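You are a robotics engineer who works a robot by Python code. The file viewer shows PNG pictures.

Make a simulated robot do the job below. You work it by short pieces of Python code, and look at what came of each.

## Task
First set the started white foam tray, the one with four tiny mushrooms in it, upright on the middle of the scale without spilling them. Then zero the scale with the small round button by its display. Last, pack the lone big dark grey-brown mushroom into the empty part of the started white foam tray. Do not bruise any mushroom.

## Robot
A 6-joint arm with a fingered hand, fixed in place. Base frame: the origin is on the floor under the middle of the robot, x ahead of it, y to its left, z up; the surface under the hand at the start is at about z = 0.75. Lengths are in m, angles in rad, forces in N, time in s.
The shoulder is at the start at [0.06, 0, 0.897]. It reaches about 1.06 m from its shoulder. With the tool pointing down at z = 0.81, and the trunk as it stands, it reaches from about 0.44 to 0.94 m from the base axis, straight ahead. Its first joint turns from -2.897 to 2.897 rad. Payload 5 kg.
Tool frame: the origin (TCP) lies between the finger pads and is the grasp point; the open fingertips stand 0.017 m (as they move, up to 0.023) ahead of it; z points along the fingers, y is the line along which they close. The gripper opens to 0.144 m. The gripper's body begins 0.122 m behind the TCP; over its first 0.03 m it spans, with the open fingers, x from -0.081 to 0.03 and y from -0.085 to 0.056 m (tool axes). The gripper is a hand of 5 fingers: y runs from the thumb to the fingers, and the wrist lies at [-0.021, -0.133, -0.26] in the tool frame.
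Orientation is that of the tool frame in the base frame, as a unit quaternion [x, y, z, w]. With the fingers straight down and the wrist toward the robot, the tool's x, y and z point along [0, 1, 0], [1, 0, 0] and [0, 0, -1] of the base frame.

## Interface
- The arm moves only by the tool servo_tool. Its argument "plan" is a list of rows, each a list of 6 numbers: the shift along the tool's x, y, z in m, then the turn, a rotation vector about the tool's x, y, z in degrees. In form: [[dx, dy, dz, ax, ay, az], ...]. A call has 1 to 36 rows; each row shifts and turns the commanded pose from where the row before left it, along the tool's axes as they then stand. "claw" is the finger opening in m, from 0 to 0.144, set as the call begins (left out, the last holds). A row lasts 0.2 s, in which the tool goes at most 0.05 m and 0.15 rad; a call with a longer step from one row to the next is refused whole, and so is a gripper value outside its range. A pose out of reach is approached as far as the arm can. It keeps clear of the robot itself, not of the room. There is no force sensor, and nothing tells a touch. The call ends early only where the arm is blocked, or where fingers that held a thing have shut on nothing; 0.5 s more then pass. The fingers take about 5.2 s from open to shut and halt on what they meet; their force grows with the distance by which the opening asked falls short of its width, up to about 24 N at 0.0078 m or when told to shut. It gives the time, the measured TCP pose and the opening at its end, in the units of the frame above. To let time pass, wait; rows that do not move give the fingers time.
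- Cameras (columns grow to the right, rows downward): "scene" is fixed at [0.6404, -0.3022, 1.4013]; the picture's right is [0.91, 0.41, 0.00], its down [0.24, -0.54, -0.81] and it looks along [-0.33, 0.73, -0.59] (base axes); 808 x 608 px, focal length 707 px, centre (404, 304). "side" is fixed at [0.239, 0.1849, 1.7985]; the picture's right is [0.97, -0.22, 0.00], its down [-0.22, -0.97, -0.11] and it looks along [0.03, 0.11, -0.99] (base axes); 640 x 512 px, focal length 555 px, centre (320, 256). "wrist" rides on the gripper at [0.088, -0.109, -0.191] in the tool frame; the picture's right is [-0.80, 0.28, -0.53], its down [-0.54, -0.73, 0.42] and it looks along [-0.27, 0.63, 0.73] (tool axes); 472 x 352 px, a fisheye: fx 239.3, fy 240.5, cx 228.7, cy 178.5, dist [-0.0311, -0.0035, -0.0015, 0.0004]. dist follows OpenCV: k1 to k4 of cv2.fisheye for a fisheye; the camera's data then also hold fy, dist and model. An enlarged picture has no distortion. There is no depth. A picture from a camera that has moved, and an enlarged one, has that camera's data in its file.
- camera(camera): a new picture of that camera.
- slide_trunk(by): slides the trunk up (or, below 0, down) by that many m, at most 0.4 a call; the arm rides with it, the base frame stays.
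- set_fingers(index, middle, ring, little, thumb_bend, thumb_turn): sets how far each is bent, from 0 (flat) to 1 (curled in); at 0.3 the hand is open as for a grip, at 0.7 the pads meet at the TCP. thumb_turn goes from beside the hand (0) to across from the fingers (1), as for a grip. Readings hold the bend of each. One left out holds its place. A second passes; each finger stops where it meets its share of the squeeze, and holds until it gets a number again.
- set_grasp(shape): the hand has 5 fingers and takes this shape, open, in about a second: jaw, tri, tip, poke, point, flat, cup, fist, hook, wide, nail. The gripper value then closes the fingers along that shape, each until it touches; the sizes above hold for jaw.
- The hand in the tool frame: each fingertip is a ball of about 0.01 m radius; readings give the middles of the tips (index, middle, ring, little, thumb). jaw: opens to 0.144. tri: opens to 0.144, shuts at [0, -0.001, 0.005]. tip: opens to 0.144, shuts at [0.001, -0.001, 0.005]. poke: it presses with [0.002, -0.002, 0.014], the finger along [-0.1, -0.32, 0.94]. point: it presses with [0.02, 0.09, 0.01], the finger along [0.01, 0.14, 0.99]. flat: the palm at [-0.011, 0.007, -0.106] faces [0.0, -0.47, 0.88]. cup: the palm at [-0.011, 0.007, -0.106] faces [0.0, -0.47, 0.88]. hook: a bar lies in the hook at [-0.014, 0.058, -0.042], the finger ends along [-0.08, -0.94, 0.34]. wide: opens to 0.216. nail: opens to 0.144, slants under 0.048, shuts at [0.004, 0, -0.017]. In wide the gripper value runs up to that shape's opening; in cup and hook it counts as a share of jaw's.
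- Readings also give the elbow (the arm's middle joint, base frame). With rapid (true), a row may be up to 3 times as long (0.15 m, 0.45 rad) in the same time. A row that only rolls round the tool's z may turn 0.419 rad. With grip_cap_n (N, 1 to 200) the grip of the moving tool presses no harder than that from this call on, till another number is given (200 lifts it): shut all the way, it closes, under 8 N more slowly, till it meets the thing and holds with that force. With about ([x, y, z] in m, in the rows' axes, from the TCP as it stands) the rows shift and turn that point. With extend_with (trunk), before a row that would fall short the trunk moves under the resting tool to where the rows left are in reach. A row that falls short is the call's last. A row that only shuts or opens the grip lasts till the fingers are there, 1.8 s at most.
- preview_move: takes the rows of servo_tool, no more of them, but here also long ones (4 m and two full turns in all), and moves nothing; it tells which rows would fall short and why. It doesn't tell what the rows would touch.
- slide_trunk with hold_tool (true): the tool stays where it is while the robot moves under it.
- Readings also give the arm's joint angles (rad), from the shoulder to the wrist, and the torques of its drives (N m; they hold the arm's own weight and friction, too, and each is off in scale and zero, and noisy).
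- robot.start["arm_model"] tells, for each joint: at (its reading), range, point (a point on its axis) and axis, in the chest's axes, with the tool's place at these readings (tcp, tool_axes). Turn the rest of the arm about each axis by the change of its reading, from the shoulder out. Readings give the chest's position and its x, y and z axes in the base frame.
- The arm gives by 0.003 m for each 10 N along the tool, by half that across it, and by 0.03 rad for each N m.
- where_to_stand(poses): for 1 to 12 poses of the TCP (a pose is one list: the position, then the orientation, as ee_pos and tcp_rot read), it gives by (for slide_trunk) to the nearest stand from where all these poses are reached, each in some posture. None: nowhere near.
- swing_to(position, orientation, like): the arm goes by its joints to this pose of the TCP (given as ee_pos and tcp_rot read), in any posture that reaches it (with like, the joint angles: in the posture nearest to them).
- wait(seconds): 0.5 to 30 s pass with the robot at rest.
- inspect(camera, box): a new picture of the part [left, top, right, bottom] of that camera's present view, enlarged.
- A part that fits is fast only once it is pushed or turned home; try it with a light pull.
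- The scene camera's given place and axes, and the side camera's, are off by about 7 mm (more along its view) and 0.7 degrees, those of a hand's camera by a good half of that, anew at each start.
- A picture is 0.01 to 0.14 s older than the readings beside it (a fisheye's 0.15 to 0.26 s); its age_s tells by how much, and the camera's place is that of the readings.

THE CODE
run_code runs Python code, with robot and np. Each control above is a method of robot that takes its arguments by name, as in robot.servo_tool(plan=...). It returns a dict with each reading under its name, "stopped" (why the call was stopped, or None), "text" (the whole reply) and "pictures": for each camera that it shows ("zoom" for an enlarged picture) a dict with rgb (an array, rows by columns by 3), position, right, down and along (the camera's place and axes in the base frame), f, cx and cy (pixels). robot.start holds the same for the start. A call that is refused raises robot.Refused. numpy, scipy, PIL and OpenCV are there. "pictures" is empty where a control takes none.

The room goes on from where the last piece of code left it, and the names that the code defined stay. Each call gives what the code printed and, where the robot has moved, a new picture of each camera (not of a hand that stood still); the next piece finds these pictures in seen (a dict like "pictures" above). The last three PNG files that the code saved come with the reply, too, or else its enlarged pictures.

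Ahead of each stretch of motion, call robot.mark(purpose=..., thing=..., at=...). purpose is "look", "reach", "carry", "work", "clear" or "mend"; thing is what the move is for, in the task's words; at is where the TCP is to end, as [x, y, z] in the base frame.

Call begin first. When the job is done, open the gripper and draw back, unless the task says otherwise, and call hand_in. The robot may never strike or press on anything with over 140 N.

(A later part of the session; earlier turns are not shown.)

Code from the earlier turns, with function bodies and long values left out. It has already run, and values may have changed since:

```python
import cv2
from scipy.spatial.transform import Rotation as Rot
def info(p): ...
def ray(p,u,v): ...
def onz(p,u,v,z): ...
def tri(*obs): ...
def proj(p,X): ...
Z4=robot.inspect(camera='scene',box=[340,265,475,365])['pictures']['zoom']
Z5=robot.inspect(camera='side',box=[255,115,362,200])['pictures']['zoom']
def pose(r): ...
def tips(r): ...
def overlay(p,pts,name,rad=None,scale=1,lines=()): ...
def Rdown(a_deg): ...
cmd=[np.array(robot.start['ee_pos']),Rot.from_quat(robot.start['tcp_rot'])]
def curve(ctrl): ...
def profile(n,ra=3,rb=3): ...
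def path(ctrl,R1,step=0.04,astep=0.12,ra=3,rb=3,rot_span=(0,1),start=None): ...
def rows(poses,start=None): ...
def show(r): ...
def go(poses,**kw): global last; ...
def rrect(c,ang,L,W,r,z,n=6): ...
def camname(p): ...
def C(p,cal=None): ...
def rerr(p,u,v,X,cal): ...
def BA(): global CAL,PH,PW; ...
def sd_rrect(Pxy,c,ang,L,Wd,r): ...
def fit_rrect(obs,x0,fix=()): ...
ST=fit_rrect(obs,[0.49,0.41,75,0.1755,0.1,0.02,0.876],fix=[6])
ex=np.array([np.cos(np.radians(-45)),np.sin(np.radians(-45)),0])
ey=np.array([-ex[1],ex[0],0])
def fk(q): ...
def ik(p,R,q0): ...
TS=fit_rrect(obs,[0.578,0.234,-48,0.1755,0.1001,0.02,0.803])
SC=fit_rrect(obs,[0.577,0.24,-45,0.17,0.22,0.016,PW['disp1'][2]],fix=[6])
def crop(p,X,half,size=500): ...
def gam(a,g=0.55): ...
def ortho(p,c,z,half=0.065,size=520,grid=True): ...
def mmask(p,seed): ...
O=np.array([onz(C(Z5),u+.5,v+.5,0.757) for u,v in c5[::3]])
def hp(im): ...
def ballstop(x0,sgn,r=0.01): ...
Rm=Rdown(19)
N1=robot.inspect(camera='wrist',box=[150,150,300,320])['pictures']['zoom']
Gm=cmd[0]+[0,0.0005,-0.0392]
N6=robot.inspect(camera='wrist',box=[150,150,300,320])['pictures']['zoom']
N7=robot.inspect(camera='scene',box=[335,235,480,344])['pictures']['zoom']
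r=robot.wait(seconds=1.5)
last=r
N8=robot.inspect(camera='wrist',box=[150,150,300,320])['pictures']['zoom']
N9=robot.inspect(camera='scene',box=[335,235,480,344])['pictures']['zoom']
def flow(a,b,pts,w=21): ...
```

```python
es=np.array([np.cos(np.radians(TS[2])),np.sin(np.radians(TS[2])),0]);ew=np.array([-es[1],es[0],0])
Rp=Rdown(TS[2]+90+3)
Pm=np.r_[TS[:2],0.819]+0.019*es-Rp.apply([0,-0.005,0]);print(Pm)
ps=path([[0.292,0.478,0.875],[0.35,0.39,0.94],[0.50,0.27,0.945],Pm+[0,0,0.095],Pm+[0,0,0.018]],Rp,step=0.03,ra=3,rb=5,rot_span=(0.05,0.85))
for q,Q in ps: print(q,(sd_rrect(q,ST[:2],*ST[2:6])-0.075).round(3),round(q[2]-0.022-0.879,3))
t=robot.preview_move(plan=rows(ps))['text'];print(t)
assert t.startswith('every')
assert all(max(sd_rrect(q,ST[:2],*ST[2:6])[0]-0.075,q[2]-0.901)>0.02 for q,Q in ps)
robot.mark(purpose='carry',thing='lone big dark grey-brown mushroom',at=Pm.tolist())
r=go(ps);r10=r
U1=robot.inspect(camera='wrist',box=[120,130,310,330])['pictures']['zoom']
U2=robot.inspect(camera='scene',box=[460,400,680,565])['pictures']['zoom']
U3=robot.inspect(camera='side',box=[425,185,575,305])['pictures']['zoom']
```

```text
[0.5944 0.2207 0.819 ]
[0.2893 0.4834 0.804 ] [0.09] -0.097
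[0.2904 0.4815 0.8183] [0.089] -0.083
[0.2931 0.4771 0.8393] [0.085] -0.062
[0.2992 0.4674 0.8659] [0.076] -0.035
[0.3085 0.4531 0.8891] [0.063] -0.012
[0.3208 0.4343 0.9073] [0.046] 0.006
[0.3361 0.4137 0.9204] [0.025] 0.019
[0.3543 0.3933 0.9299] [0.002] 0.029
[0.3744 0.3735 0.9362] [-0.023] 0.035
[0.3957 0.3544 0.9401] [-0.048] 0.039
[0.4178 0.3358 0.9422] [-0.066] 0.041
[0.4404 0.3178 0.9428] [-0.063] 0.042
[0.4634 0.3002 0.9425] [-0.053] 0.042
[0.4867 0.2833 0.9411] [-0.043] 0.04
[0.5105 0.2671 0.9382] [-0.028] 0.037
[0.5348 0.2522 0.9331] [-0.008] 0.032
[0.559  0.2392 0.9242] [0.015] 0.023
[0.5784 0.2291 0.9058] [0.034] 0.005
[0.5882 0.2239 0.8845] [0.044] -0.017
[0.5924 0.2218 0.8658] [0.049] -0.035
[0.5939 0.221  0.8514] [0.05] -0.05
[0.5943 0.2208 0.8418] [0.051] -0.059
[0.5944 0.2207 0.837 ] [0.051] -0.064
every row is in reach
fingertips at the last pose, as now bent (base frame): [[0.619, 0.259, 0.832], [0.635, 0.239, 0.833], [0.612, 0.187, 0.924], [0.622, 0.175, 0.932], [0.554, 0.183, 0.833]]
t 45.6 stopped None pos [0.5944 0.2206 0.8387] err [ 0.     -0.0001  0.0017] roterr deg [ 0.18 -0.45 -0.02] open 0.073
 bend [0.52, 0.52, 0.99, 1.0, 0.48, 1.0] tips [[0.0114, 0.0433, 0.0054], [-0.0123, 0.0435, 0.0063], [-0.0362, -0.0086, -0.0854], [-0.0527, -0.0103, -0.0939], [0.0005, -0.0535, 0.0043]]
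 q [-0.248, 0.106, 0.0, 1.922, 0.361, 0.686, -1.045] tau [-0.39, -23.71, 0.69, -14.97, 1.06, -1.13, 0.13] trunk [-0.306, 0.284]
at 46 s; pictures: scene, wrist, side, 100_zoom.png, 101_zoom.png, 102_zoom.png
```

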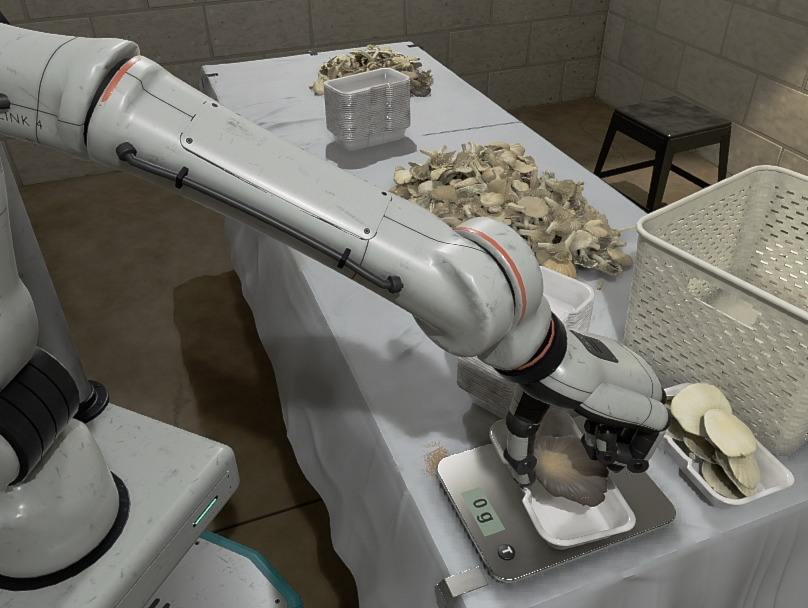

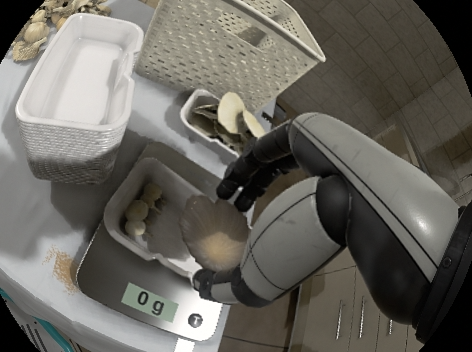

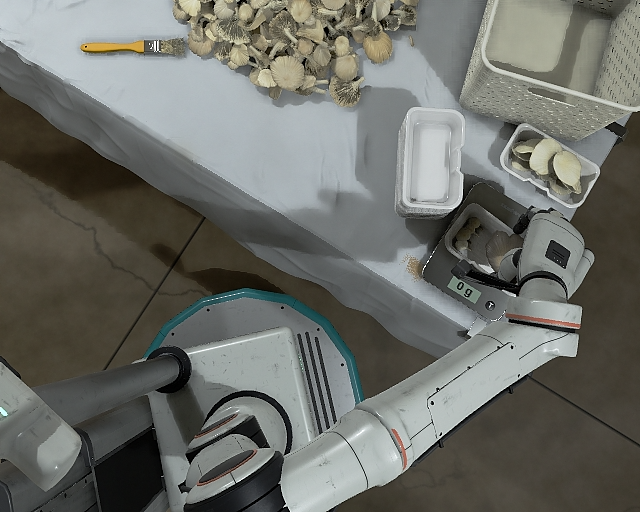

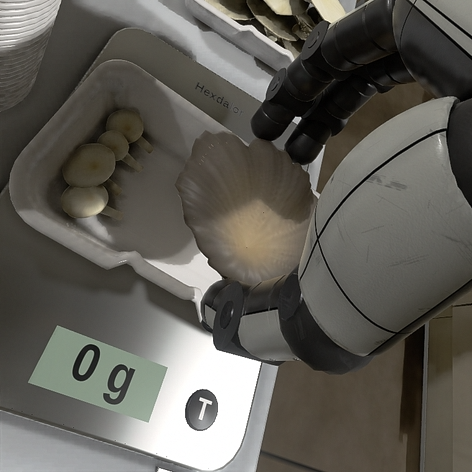

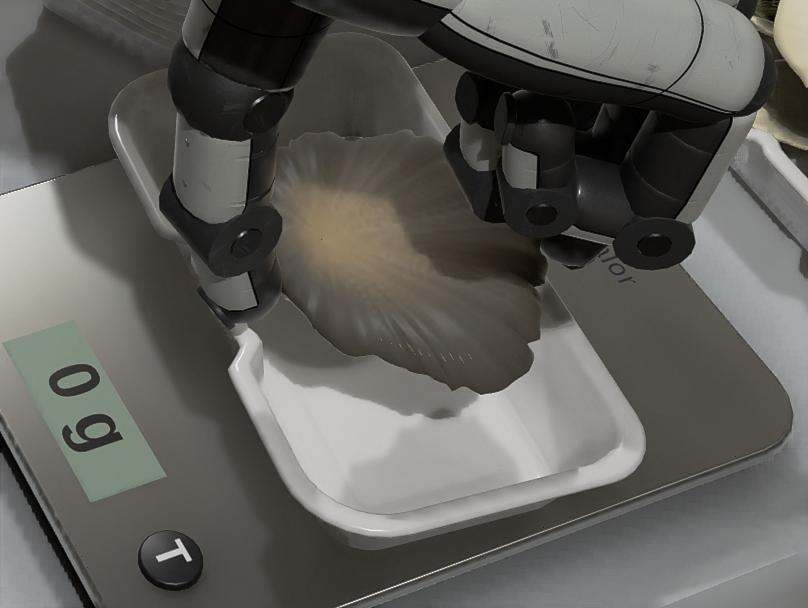

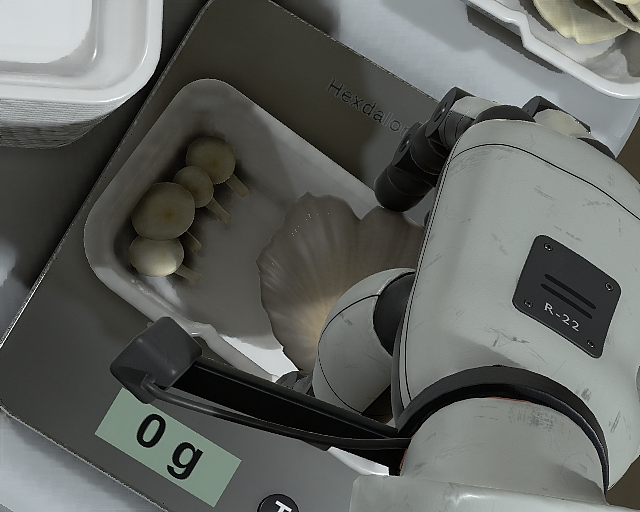

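```python
def tl(X):
    d=np.atleast_2d(X)-np.r_[TS[:2],0];return np.stack([d@es,d@ew,d[:,2]],1)
print('tips in tray axes',tl(tips(r10)[[0,1,4]]))
old=[tri((C(Z4),294,240),(C(Z5),246,297),(C(N1),337/2,528/2)),tri((C(Z5),328,125),(C(N1),263/2,257/2)),tri((C(Z5),217,177),(C(N1),183/2,389/2)),tri((C(Z5),364,175),(C(N1),354/2,293/2))]
new=[tri((C(U2),321,239),(C(U1),248,245)),tri((C(U3),305,192),(C(U1),205,130)),tri((C(U3),257,261),(C(U1),175,184)),tri((C(U3),361,218),(C(U1),249,146))]
for a,b in zip(old,new):print(a,b)
A=np.array([a[0] for a in old]);Bn=np.array([b[0] for b in new])
Rr,_=Rot.align_vectors(Bn-Bn.mean(0),A-A.mean(0));print(np.degrees(Rr.as_rotvec()))
On=Rr.apply(O-A.mean(0))+Bn.mean(0)
print(tl(On).min(0),tl(On).max(0))
rimS=rrect(TS[:2],*TS[2:])
overlay(C(U1),tips(r10)[[0,1,4]],'a.png',0.01,2,[On,rimS]);overlay(C(U2),tips(r10)[[0,1,4]],'b.png',0.01,1,[On,rimS,On*[1,1,0]+[0,0,0.801]])
```

```text
tips in tray axes [[ 0.0052  0.0476  0.8336]
 [ 0.0289  0.0491  0.8328]
 [ 0.0212 -0.0485  0.834 ]]
(array([0.2638, 0.479 , 0.7659]), [0.0006, 0.0007, 0.0007]) (array([0.5721, 0.2037, 0.8381]), [0.001, 0.001])
(array([0.3032, 0.5328, 0.7499]), [0.0002, 0.0002]) (array([0.5806, 0.2654, 0.8287]), [0.0, 0.0])
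(array([0.2642, 0.5227, 0.7539]), [0.0002, 0.0002]) (array([0.5518, 0.2422, 0.8343]), [0.0004, 0.0004])
(array([0.3103, 0.5114, 0.758 ]), [0.0001, 0.0001]) (array([0.5978, 0.2493, 0.8353]), [0.0, 0.0])
[ 7.9829  4.4267 25.6128]
[-0.0244 -0.042   0.8223] [0.0664 0.0419 0.8368]
at 46 s; pictures: a.png, b.png
```

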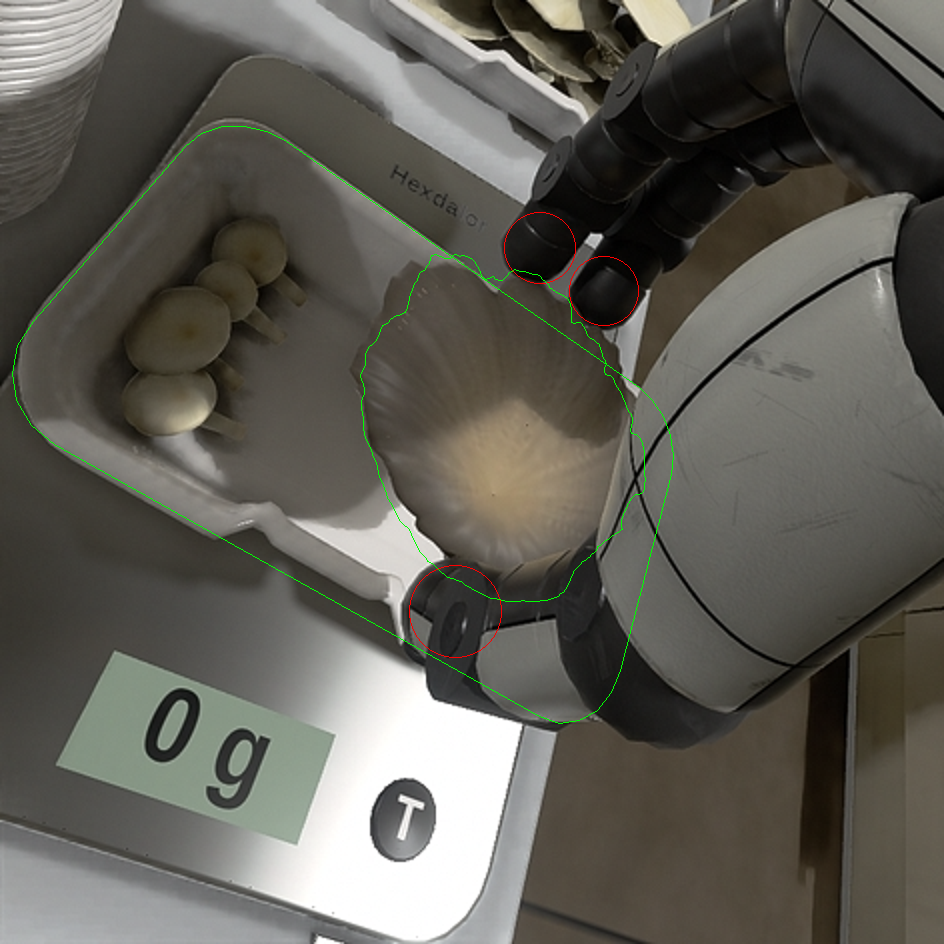

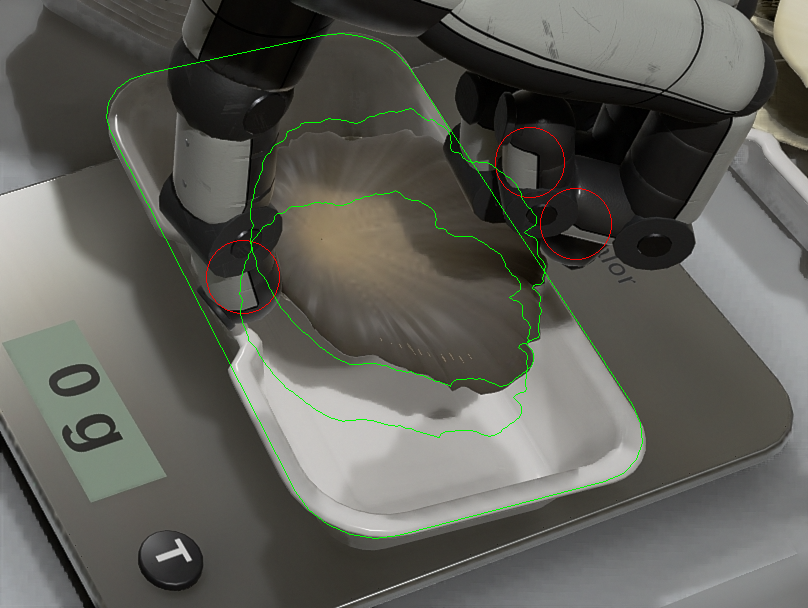

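```python
Pm=cmd[0]+0.002*es+[0,0,-0.0195]
robot.mark(purpose='carry',thing='lone big dark grey-brown mushroom',at=Pm.tolist())
r=go(path([Pm],Rp,step=0.007,ra=1,rb=3));r11=r
print(tl(tips(r)[[0,1,4]]))
U4=robot.inspect(camera='wrist',box=[120,130,310,330])['pictures']['zoom']
U5=robot.inspect(camera='scene',box=[460,400,680,565])['pictures']['zoom']
```

```text
t 46.9 stopped None pos [0.5949 0.2183 0.8195] err [-0.0007 -0.0009  0.002 ] roterr deg [-0.05 -0.1  -0.02] open 0.0744
 bend [0.52, 0.52, 0.99, 1.0, 0.47, 1.0] tips [[0.0114, 0.0433, 0.0054], [-0.0123, 0.0435, 0.0063], [-0.0362, -0.0086, -0.0854], [-0.0527, -0.0103, -0.0939], [-0.0003, -0.0533, 0.0052]]
 q [-0.243, 0.131, 0.0, 1.941, 0.407, 0.648, -1.079] tau [-0.83, -23.74, -0.3, -13.97, 1.03, -1.03, 0.15] trunk [-0.306, 0.284]
[[ 0.0073  0.0465  0.8141]
 [ 0.031   0.0479  0.8133]
 [ 0.024  -0.0494  0.8143]]
at 47 s; pictures: scene, wrist, side, 105_zoom.png, 106_zoom.png
```

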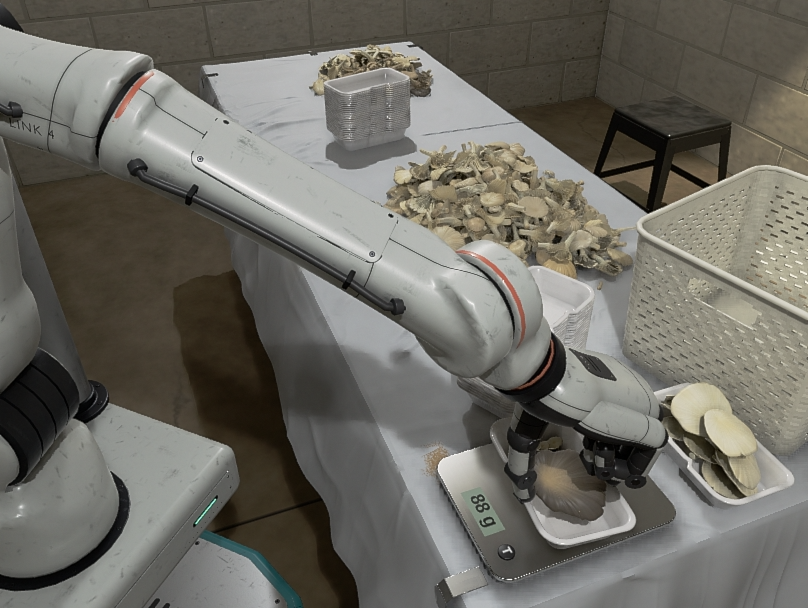

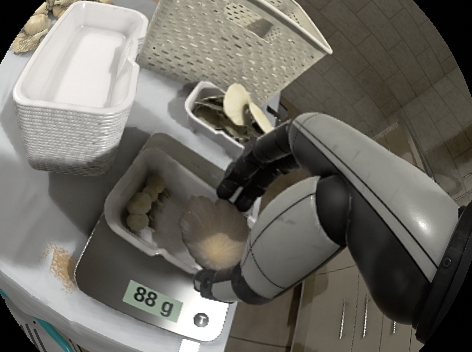

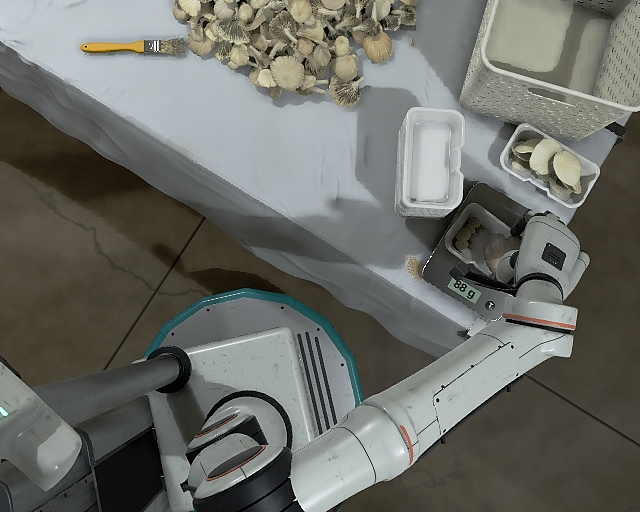

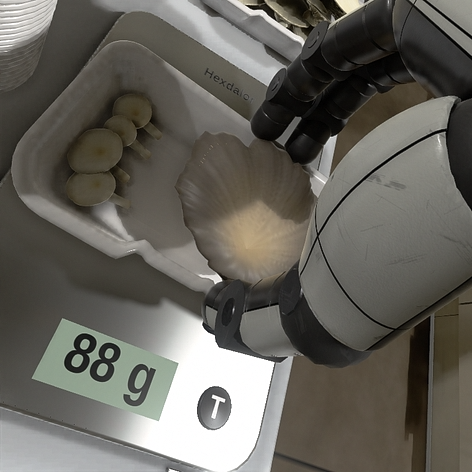

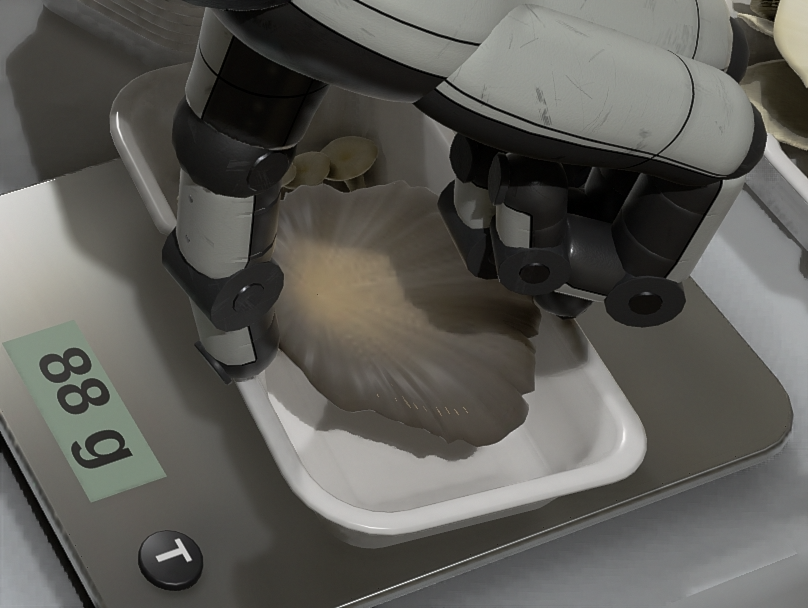

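```python
Pm=cmd[0]+[0,0,0.0012]+0.0007*ew
robot.mark(purpose='clear',thing='lone big dark grey-brown mushroom',at=Pm.tolist())
r=go([(Pm,Rp)])
U6=robot.inspect(camera='scene',box=[460,400,680,565])['pictures']['zoom']
r=go([(Pm,Rp)],claw=0.096)
U7=robot.inspect(camera='wrist',box=[120,130,310,330])['pictures']['zoom']
U8=robot.inspect(camera='scene',box=[460,400,680,565])['pictures']['zoom']
```

```text
t 47.5 stopped None pos [0.5962 0.2198 0.82  ] err [0.     0.0002 0.0013] roterr deg [-0.05 -0.1  -0.02] open 0.0743
 bend [0.52, 0.52, 0.99, 1.0, 0.47, 1.0] tips [[0.0114, 0.0433, 0.0054], [-0.0123, 0.0435, 0.0063], [-0.0362, -0.0086, -0.0854], [-0.0527, -0.0103, -0.0939], [0.0003, -0.0524, 0.0054]]
 q [-0.244, 0.133, 0.0, 1.937, 0.405, 0.649, -1.077] tau [-0.41, -23.66, 0.11, -14.93, 1.1, -1.05, 0.09] trunk [-0.306, 0.284]
t 48.9 stopped None pos [0.5963 0.2198 0.8201] err [0.0001 0.0002 0.0014] roterr deg [-0.05 -0.1  -0.02] open 0.0973
 bend [0.43, 0.44, 0.95, 0.96, 0.42, 0.99] tips [[0.0126, 0.0579, 0.0049], [-0.0123, 0.0585, 0.0065], [-0.0353, -0.0103, -0.0788], [-0.0524, -0.0123, -0.0881], [-0.0003, -0.0607, 0.0051]]
 q [-0.244, 0.133, 0.0, 1.937, 0.405, 0.649, -1.077] tau [-0.63, -23.24, -0.26, -14.63, 1.04, -1.08, 0.04] trunk [-0.306, 0.284]
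at 49 s; pictures: scene, wrist, side, 109_zoom.png, 111_zoom.png, 112_zoom.png
```

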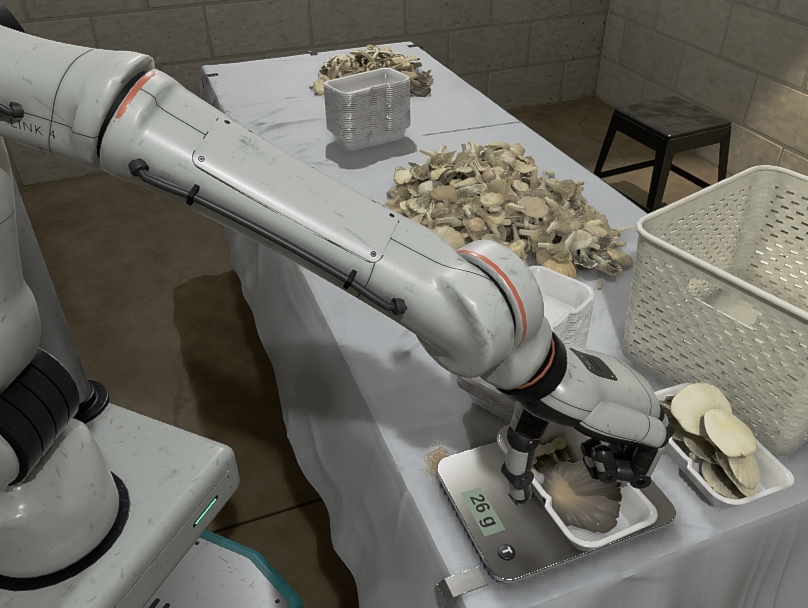

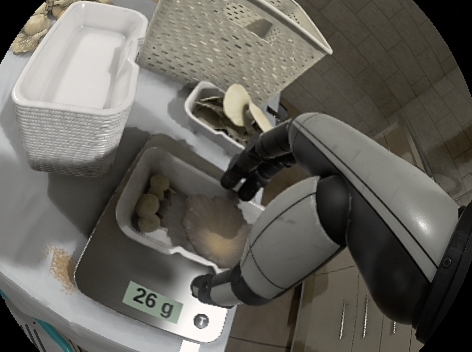

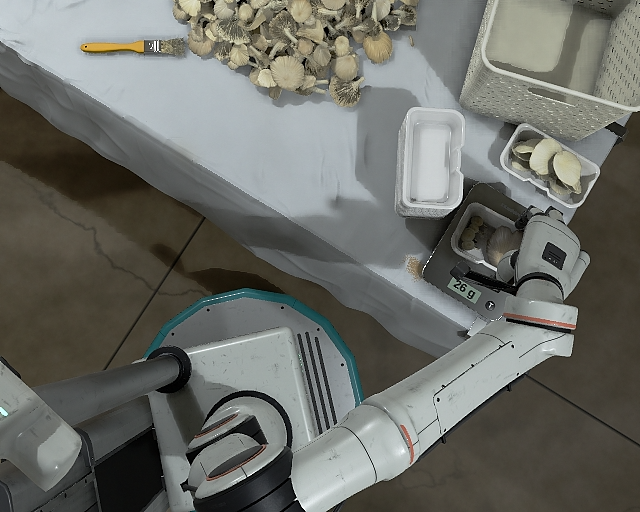

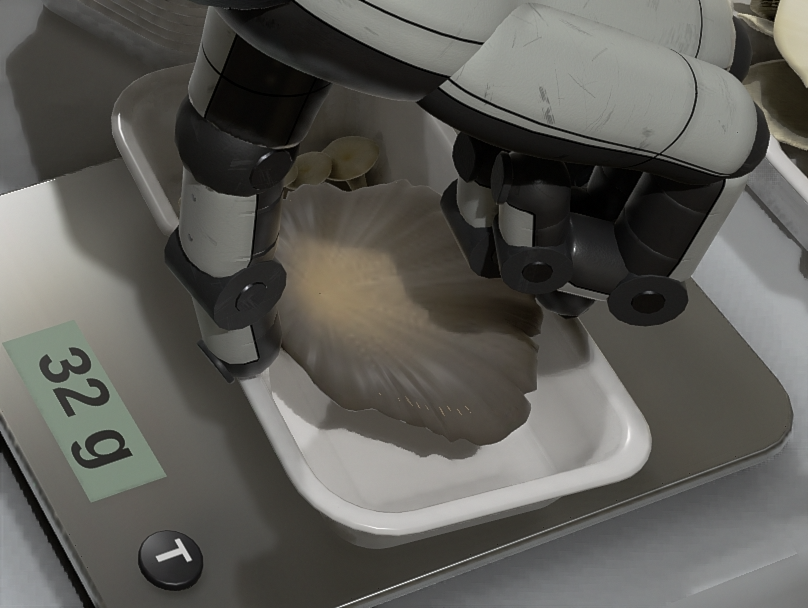

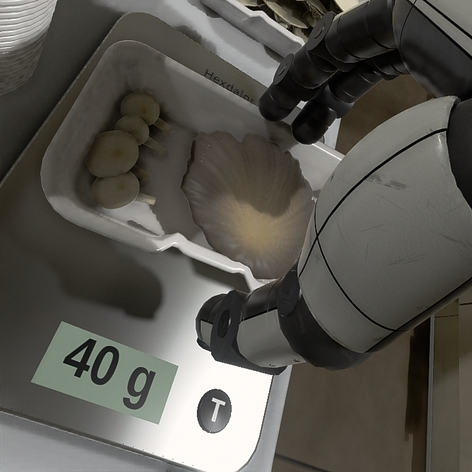

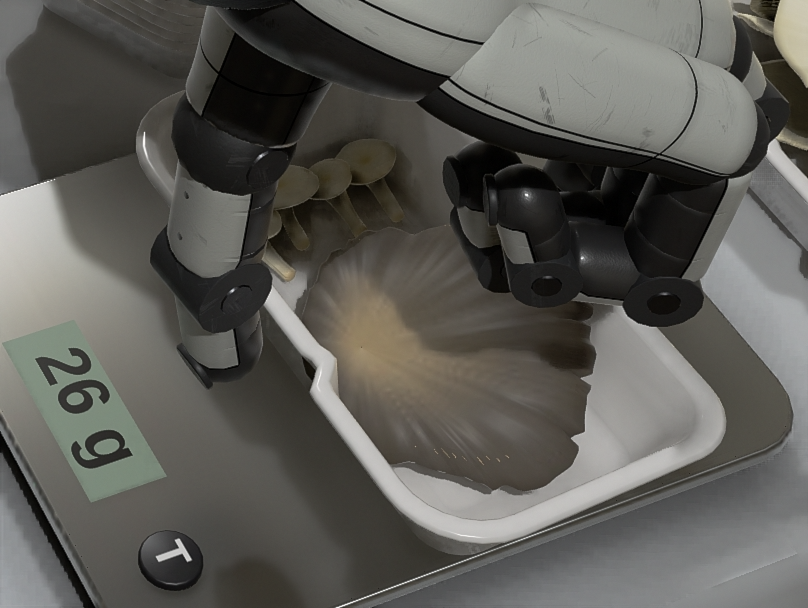

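```python
U7=robot.inspect(camera='wrist',box=[120,130,310,330])['pictures']['zoom']
U8=robot.inspect(camera='scene',box=[460,400,680,565])['pictures']['zoom']
U9=robot.inspect(camera='side',box=[425,185,575,305])['pictures']['zoom']
obs=[(U8,*a) for a in [(136,140),(165,99),(655,326),(712,390),(725,420),(385,490),(330,412)]]+[(U7,*a) for a in [(150,45),(250,96),(100,53),(47,147),(40,178),(70,220),(150,250),(125,40)]]
TS2=fit_rrect(obs,[0.59,0.236,-43,0.176,0.1009,0.0202,0.801],fix=[3,4,5,6])
d=TS2[:2]-SC[:2];print('offset',d,np.linalg.norm(d),'along',d@ex[:2],'depth',d@ey[:2])
rim2=rrect(TS2[:2],*TS2[2:]);sc=rrect(SC[:2],*SC[2:]);T12=tips(last)
overlay(C(U7),T12[[0,1,4]],'a.png',0.01,2,[rim2,sc]);overlay(C(U8),T12[[0,1,4]],'b.png',0.01,1,[rim2,sc]);overlay(C(U9),T12[[0,1,4]],'c.png',0.01,1,[rim2,sc])
```

```text
fit [  0.5927   0.2372 -41.4991   0.176    0.1009   0.0202   0.801 ] rms 0.0009905107732609538
offset [0.0176 0.0006] 0.017626256299644264 along 0.012035302686319265 depth 0.012877748265493677
at 49 s; pictures: a.png, b.png, c.png
```

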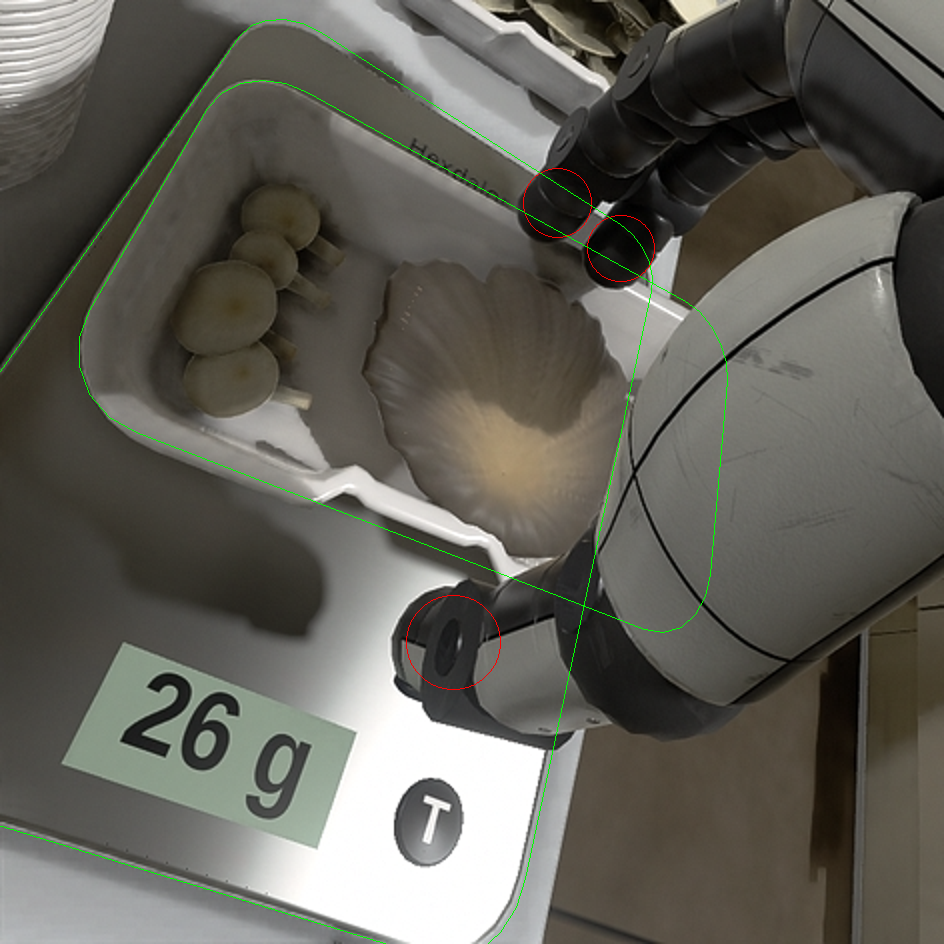

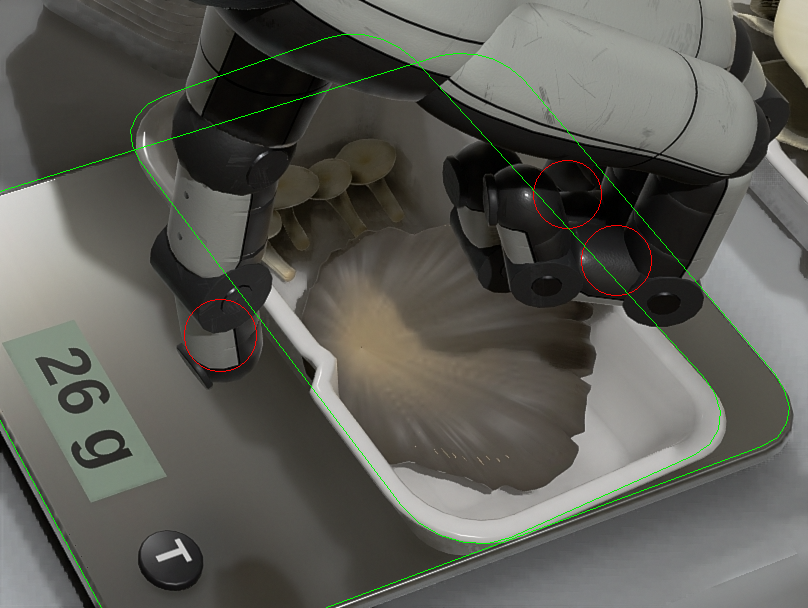

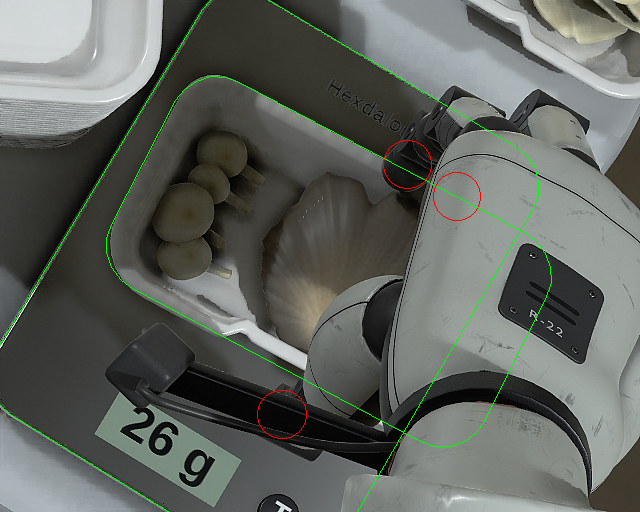

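```python
Rn=Rdown(45)
S3=np.r_[SC[:2],0]
zN=0.8048
Pf=S3+0.044*ex-0.012*ey+[0,0,zN];P0=Pf+0.012*ex+0.021*ey
robot.mark(purpose='mend',thing='started white foam tray',at=Pf.tolist())
r=go([(cmd[0]+[0,0,0.006],cmd[1])])
ps=path([P0*[1,1,0]+[0,0,0.826]],Rn,step=0.008,ra=1,rb=1)
ps+=path([P0],Rn,step=0.008,ra=1,rb=2,start=ps[-1])
r=go(ps,claw=0.125)
T=tips(r);print(T[[0,1,4]],sd_rrect(T[[0,1,4]],TS2[:2],*TS2[2:6]))
V1=robot.inspect(camera='wrist',box=[90,120,300,335])['pictures']['zoom']
V2=robot.inspect(camera='side',box=[425,185,575,305])['pictures']['zoom']
```

```text
t 49.7 stopped None pos [0.595  0.2192 0.8254] err [-0.0012 -0.0004  0.0007] roterr deg [ 0.06 -0.15 -0.17] open 0.0973
 bend [0.43, 0.43, 0.95, 0.96, 0.42, 0.99] tips [[0.0126, 0.0579, 0.0049], [-0.0123, 0.0585, 0.0065], [-0.0353, -0.0103, -0.0788], [-0.0524, -0.0123, -0.0881], [-0.0001, -0.059, 0.0052]]
 q [-0.244, 0.124, 0.0, 1.93, 0.389, 0.663, -1.065] tau [-0.5, -23.38, -0.39, -14.31, 1.08, -0.98, 0.11] trunk [-0.306, 0.284]
t 52.0 stopped None pos [0.62   0.2023 0.8059] err [-0.001  -0.0011  0.0011] roterr deg [-0.32  0.13 -0.28] open 0.1256
 bend [0.35, 0.35, 0.95, 0.96, 0.36, 0.98] tips [[0.0132, 0.0728, 0.0066], [-0.012, 0.0734, 0.0059], [-0.0353, -0.0103, -0.0788], [-0.0524, -0.0123, -0.0881], [-0.0002, -0.074, 0.0038]]
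 q [-0.194, 0.211, 0.0, 1.871, 0.456, 0.691, -1.215] tau [-0.56, -25.63, -0.67, -14.4, 1.35, -0.86, 0.08] trunk [-0.306, 0.284]
[[0.6624 0.2629 0.7989]
 [0.6806 0.2454 0.7996]
 [0.5675 0.1501 0.8025]] [0.015  0.0139 0.0315]
at 52 s; pictures: scene, wrist, side, 119_zoom.png, 120_zoom.png
```

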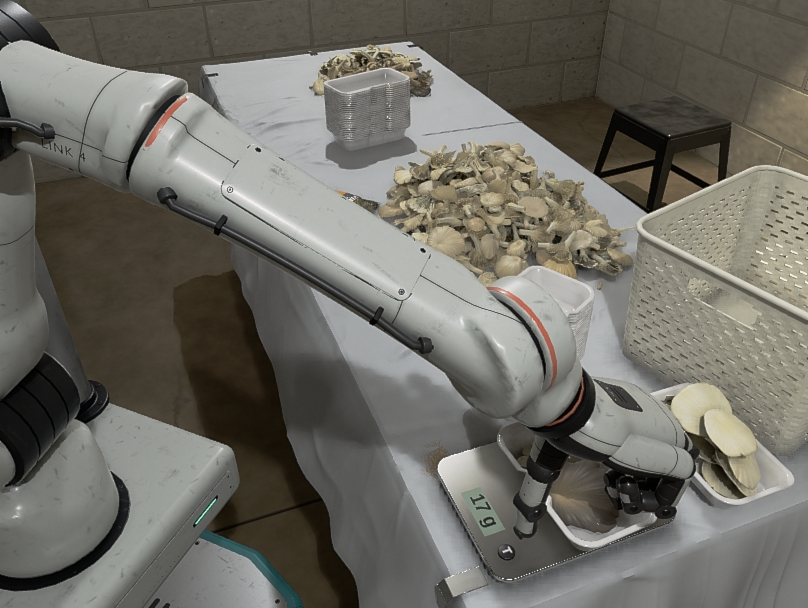

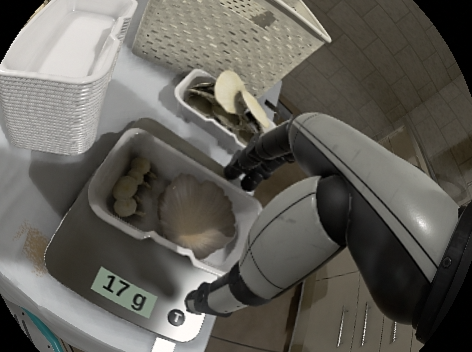

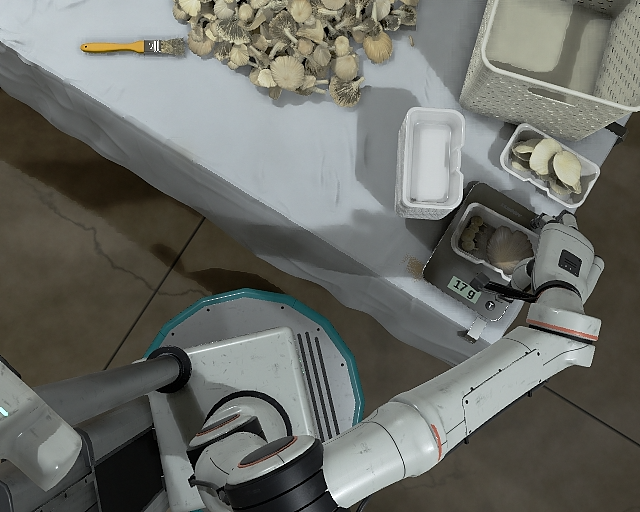

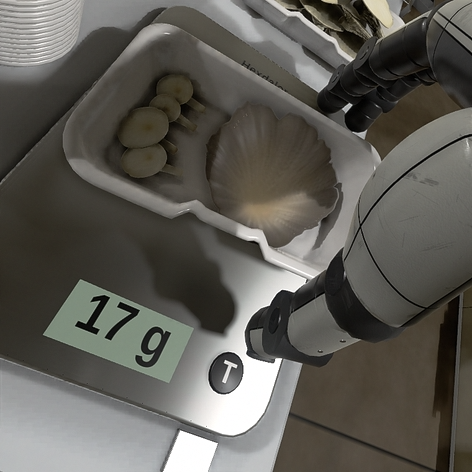

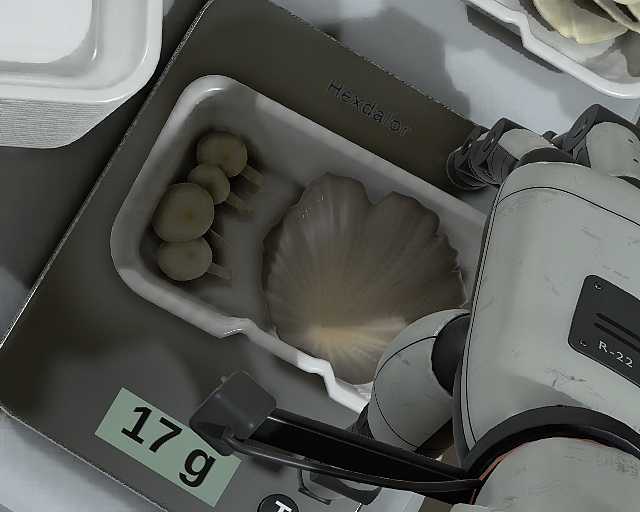

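```python
Pf=P0-0.0135*ex-0.0195*ey+[0,0,0.0005]
robot.mark(purpose='mend',thing='started white foam tray',at=Pf.tolist())
r=go(path([Pf],Rn,step=0.005,ra=1,rb=2))
V1=robot.inspect(camera='wrist',box=[90,120,300,335])['pictures']['zoom']
V2=robot.inspect(camera='side',box=[425,185,575,305])['pictures']['zoom']
V3=robot.inspect(camera='scene',box=[460,400,680,565])['pictures']['zoom']
goal=rrect(SC[:2],-45,*TS[3:])
overlay(C(V1),[],'a.png',0.01,2,[goal]);overlay(C(V2),[],'b.png',0.01,1,[goal]);overlay(C(V3),[],'c.png',0.01,1,[goal])
```

```text
t 53.7 stopped None pos [0.5978 0.1995 0.8071] err [0.0001 0.0003 0.0018] roterr deg [-0.26 -0.02 -0.28] open 0.1256
 bend [0.35, 0.35, 0.95, 0.96, 0.36, 0.98] tips [[0.0132, 0.0728, 0.0066], [-0.012, 0.0734, 0.0059], [-0.0353, -0.0103, -0.0788], [-0.0524, -0.0123, -0.0881], [-0.0002, -0.074, 0.0038]]
 q [-0.194, 0.148, 0.0, 1.95, 0.473, 0.675, -1.229] tau [-0.64, -24.01, 0.17, -14.28, 1.1, -0.64, 0.16] trunk [-0.306, 0.284]
at 54 s; pictures: scene, wrist, side, a.png, b.png, c.png
```

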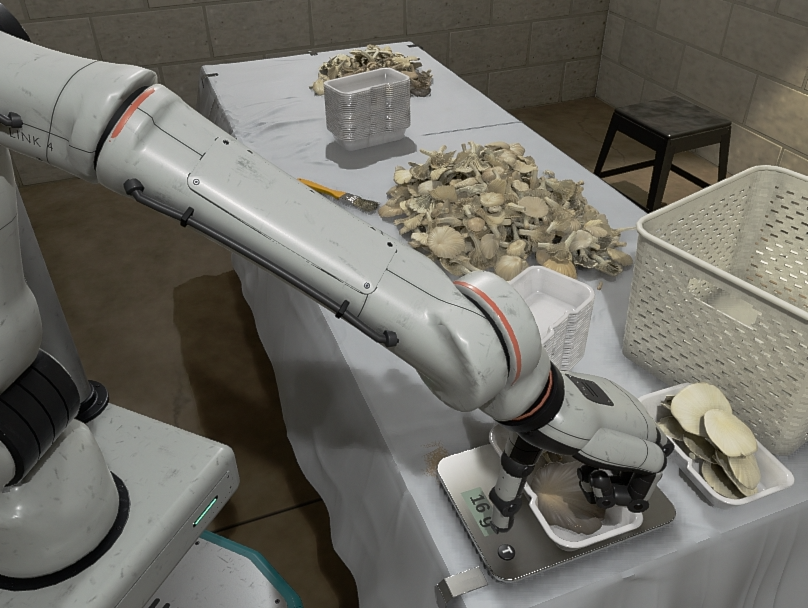

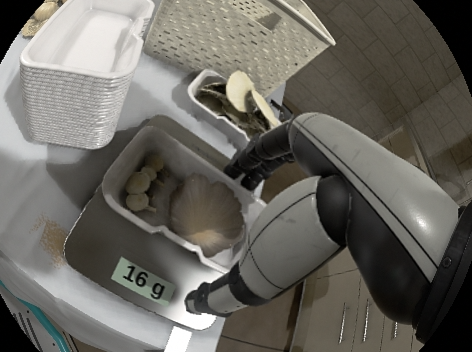

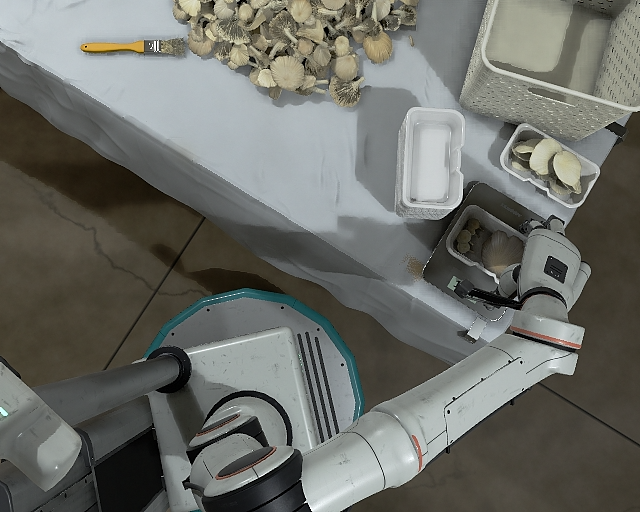

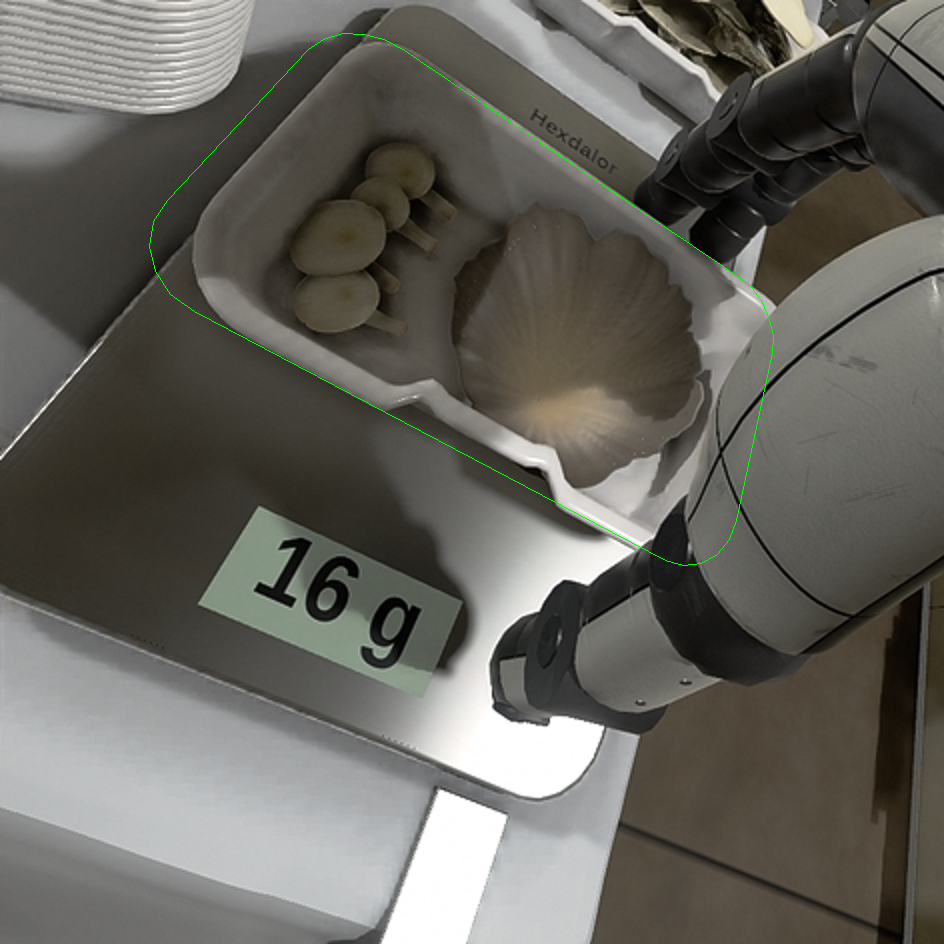

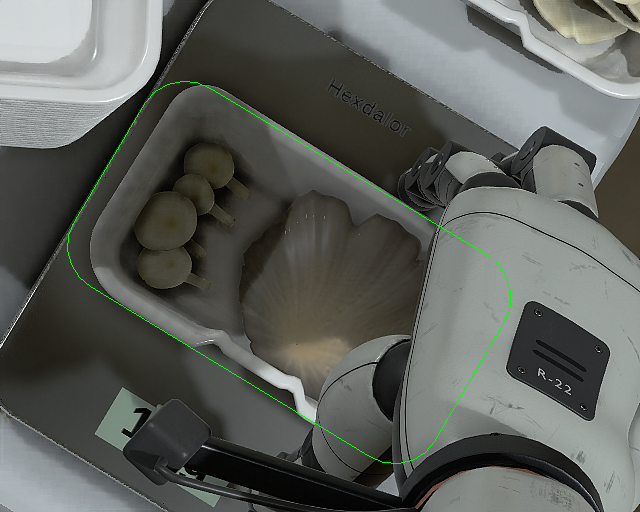

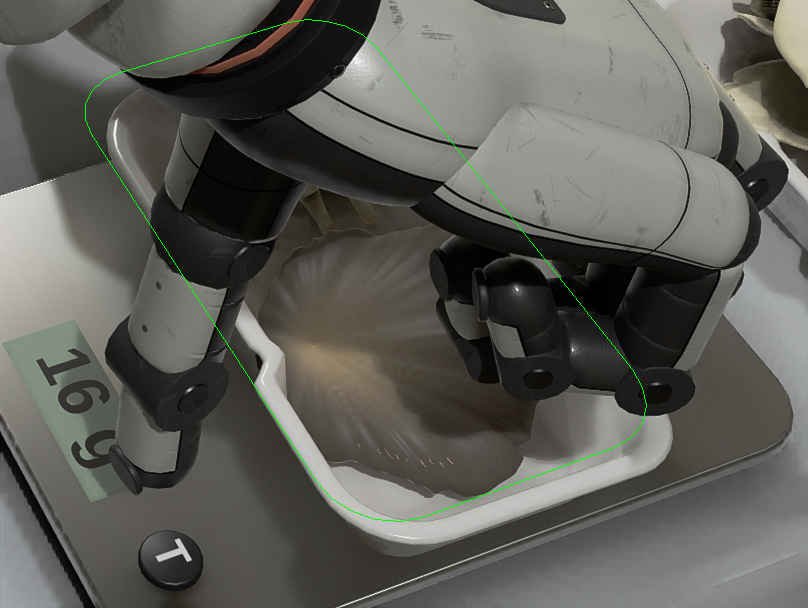

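```python
End=np.array([0.53,0.12,0.99])
robot.mark(purpose='clear',thing='started white foam tray',at=End.tolist())
ps=[(Pf+0.004*ey,Rn),(Pf+0.008*ey+[0,0,0.001],Rn)]
ps+=path([Pf+0.011*ey+[0,0,0.03],Pf+0.005*ey+[0,0,0.1],End],Rn,step=0.035,ra=3,rb=3,start=ps[-1])
r=go(ps,claw=0.144)
X1=robot.inspect(camera='side',box=[400,170,600,330])['pictures']['zoom']
X2=robot.inspect(camera='scene',box=[420,385,700,595])['pictures']['zoom']
X3=robot.inspect(camera='wrist',box=[100,120,260,270])['pictures']['zoom']
```

```text
t 57.1 stopped None pos [0.5304 0.1196 0.9911] err [ 0.0004 -0.0004  0.0011] roterr deg [-0.32  0.13 -0.28] open 0.1377
 bend [0.3, 0.3, 0.95, 0.96, 0.32, 0.97] tips [[0.0131, 0.0804, 0.0043], [-0.0125, 0.0822, 0.0059], [-0.0353, -0.0103, -0.0788], [-0.0524, -0.0123, -0.0881], [-0.0005, -0.0822, 0.0032]]
 q [-0.03, -0.173, 0.0, 1.838, 0.162, 1.213, -1.248] tau [-0.13, -16.37, -0.12, -15.65, 1.6, -0.76, 0.18] trunk [-0.306, 0.284]
at 58 s; pictures: scene, wrist, side, 128_zoom.png, 129_zoom.png, 130_zoom.png
```

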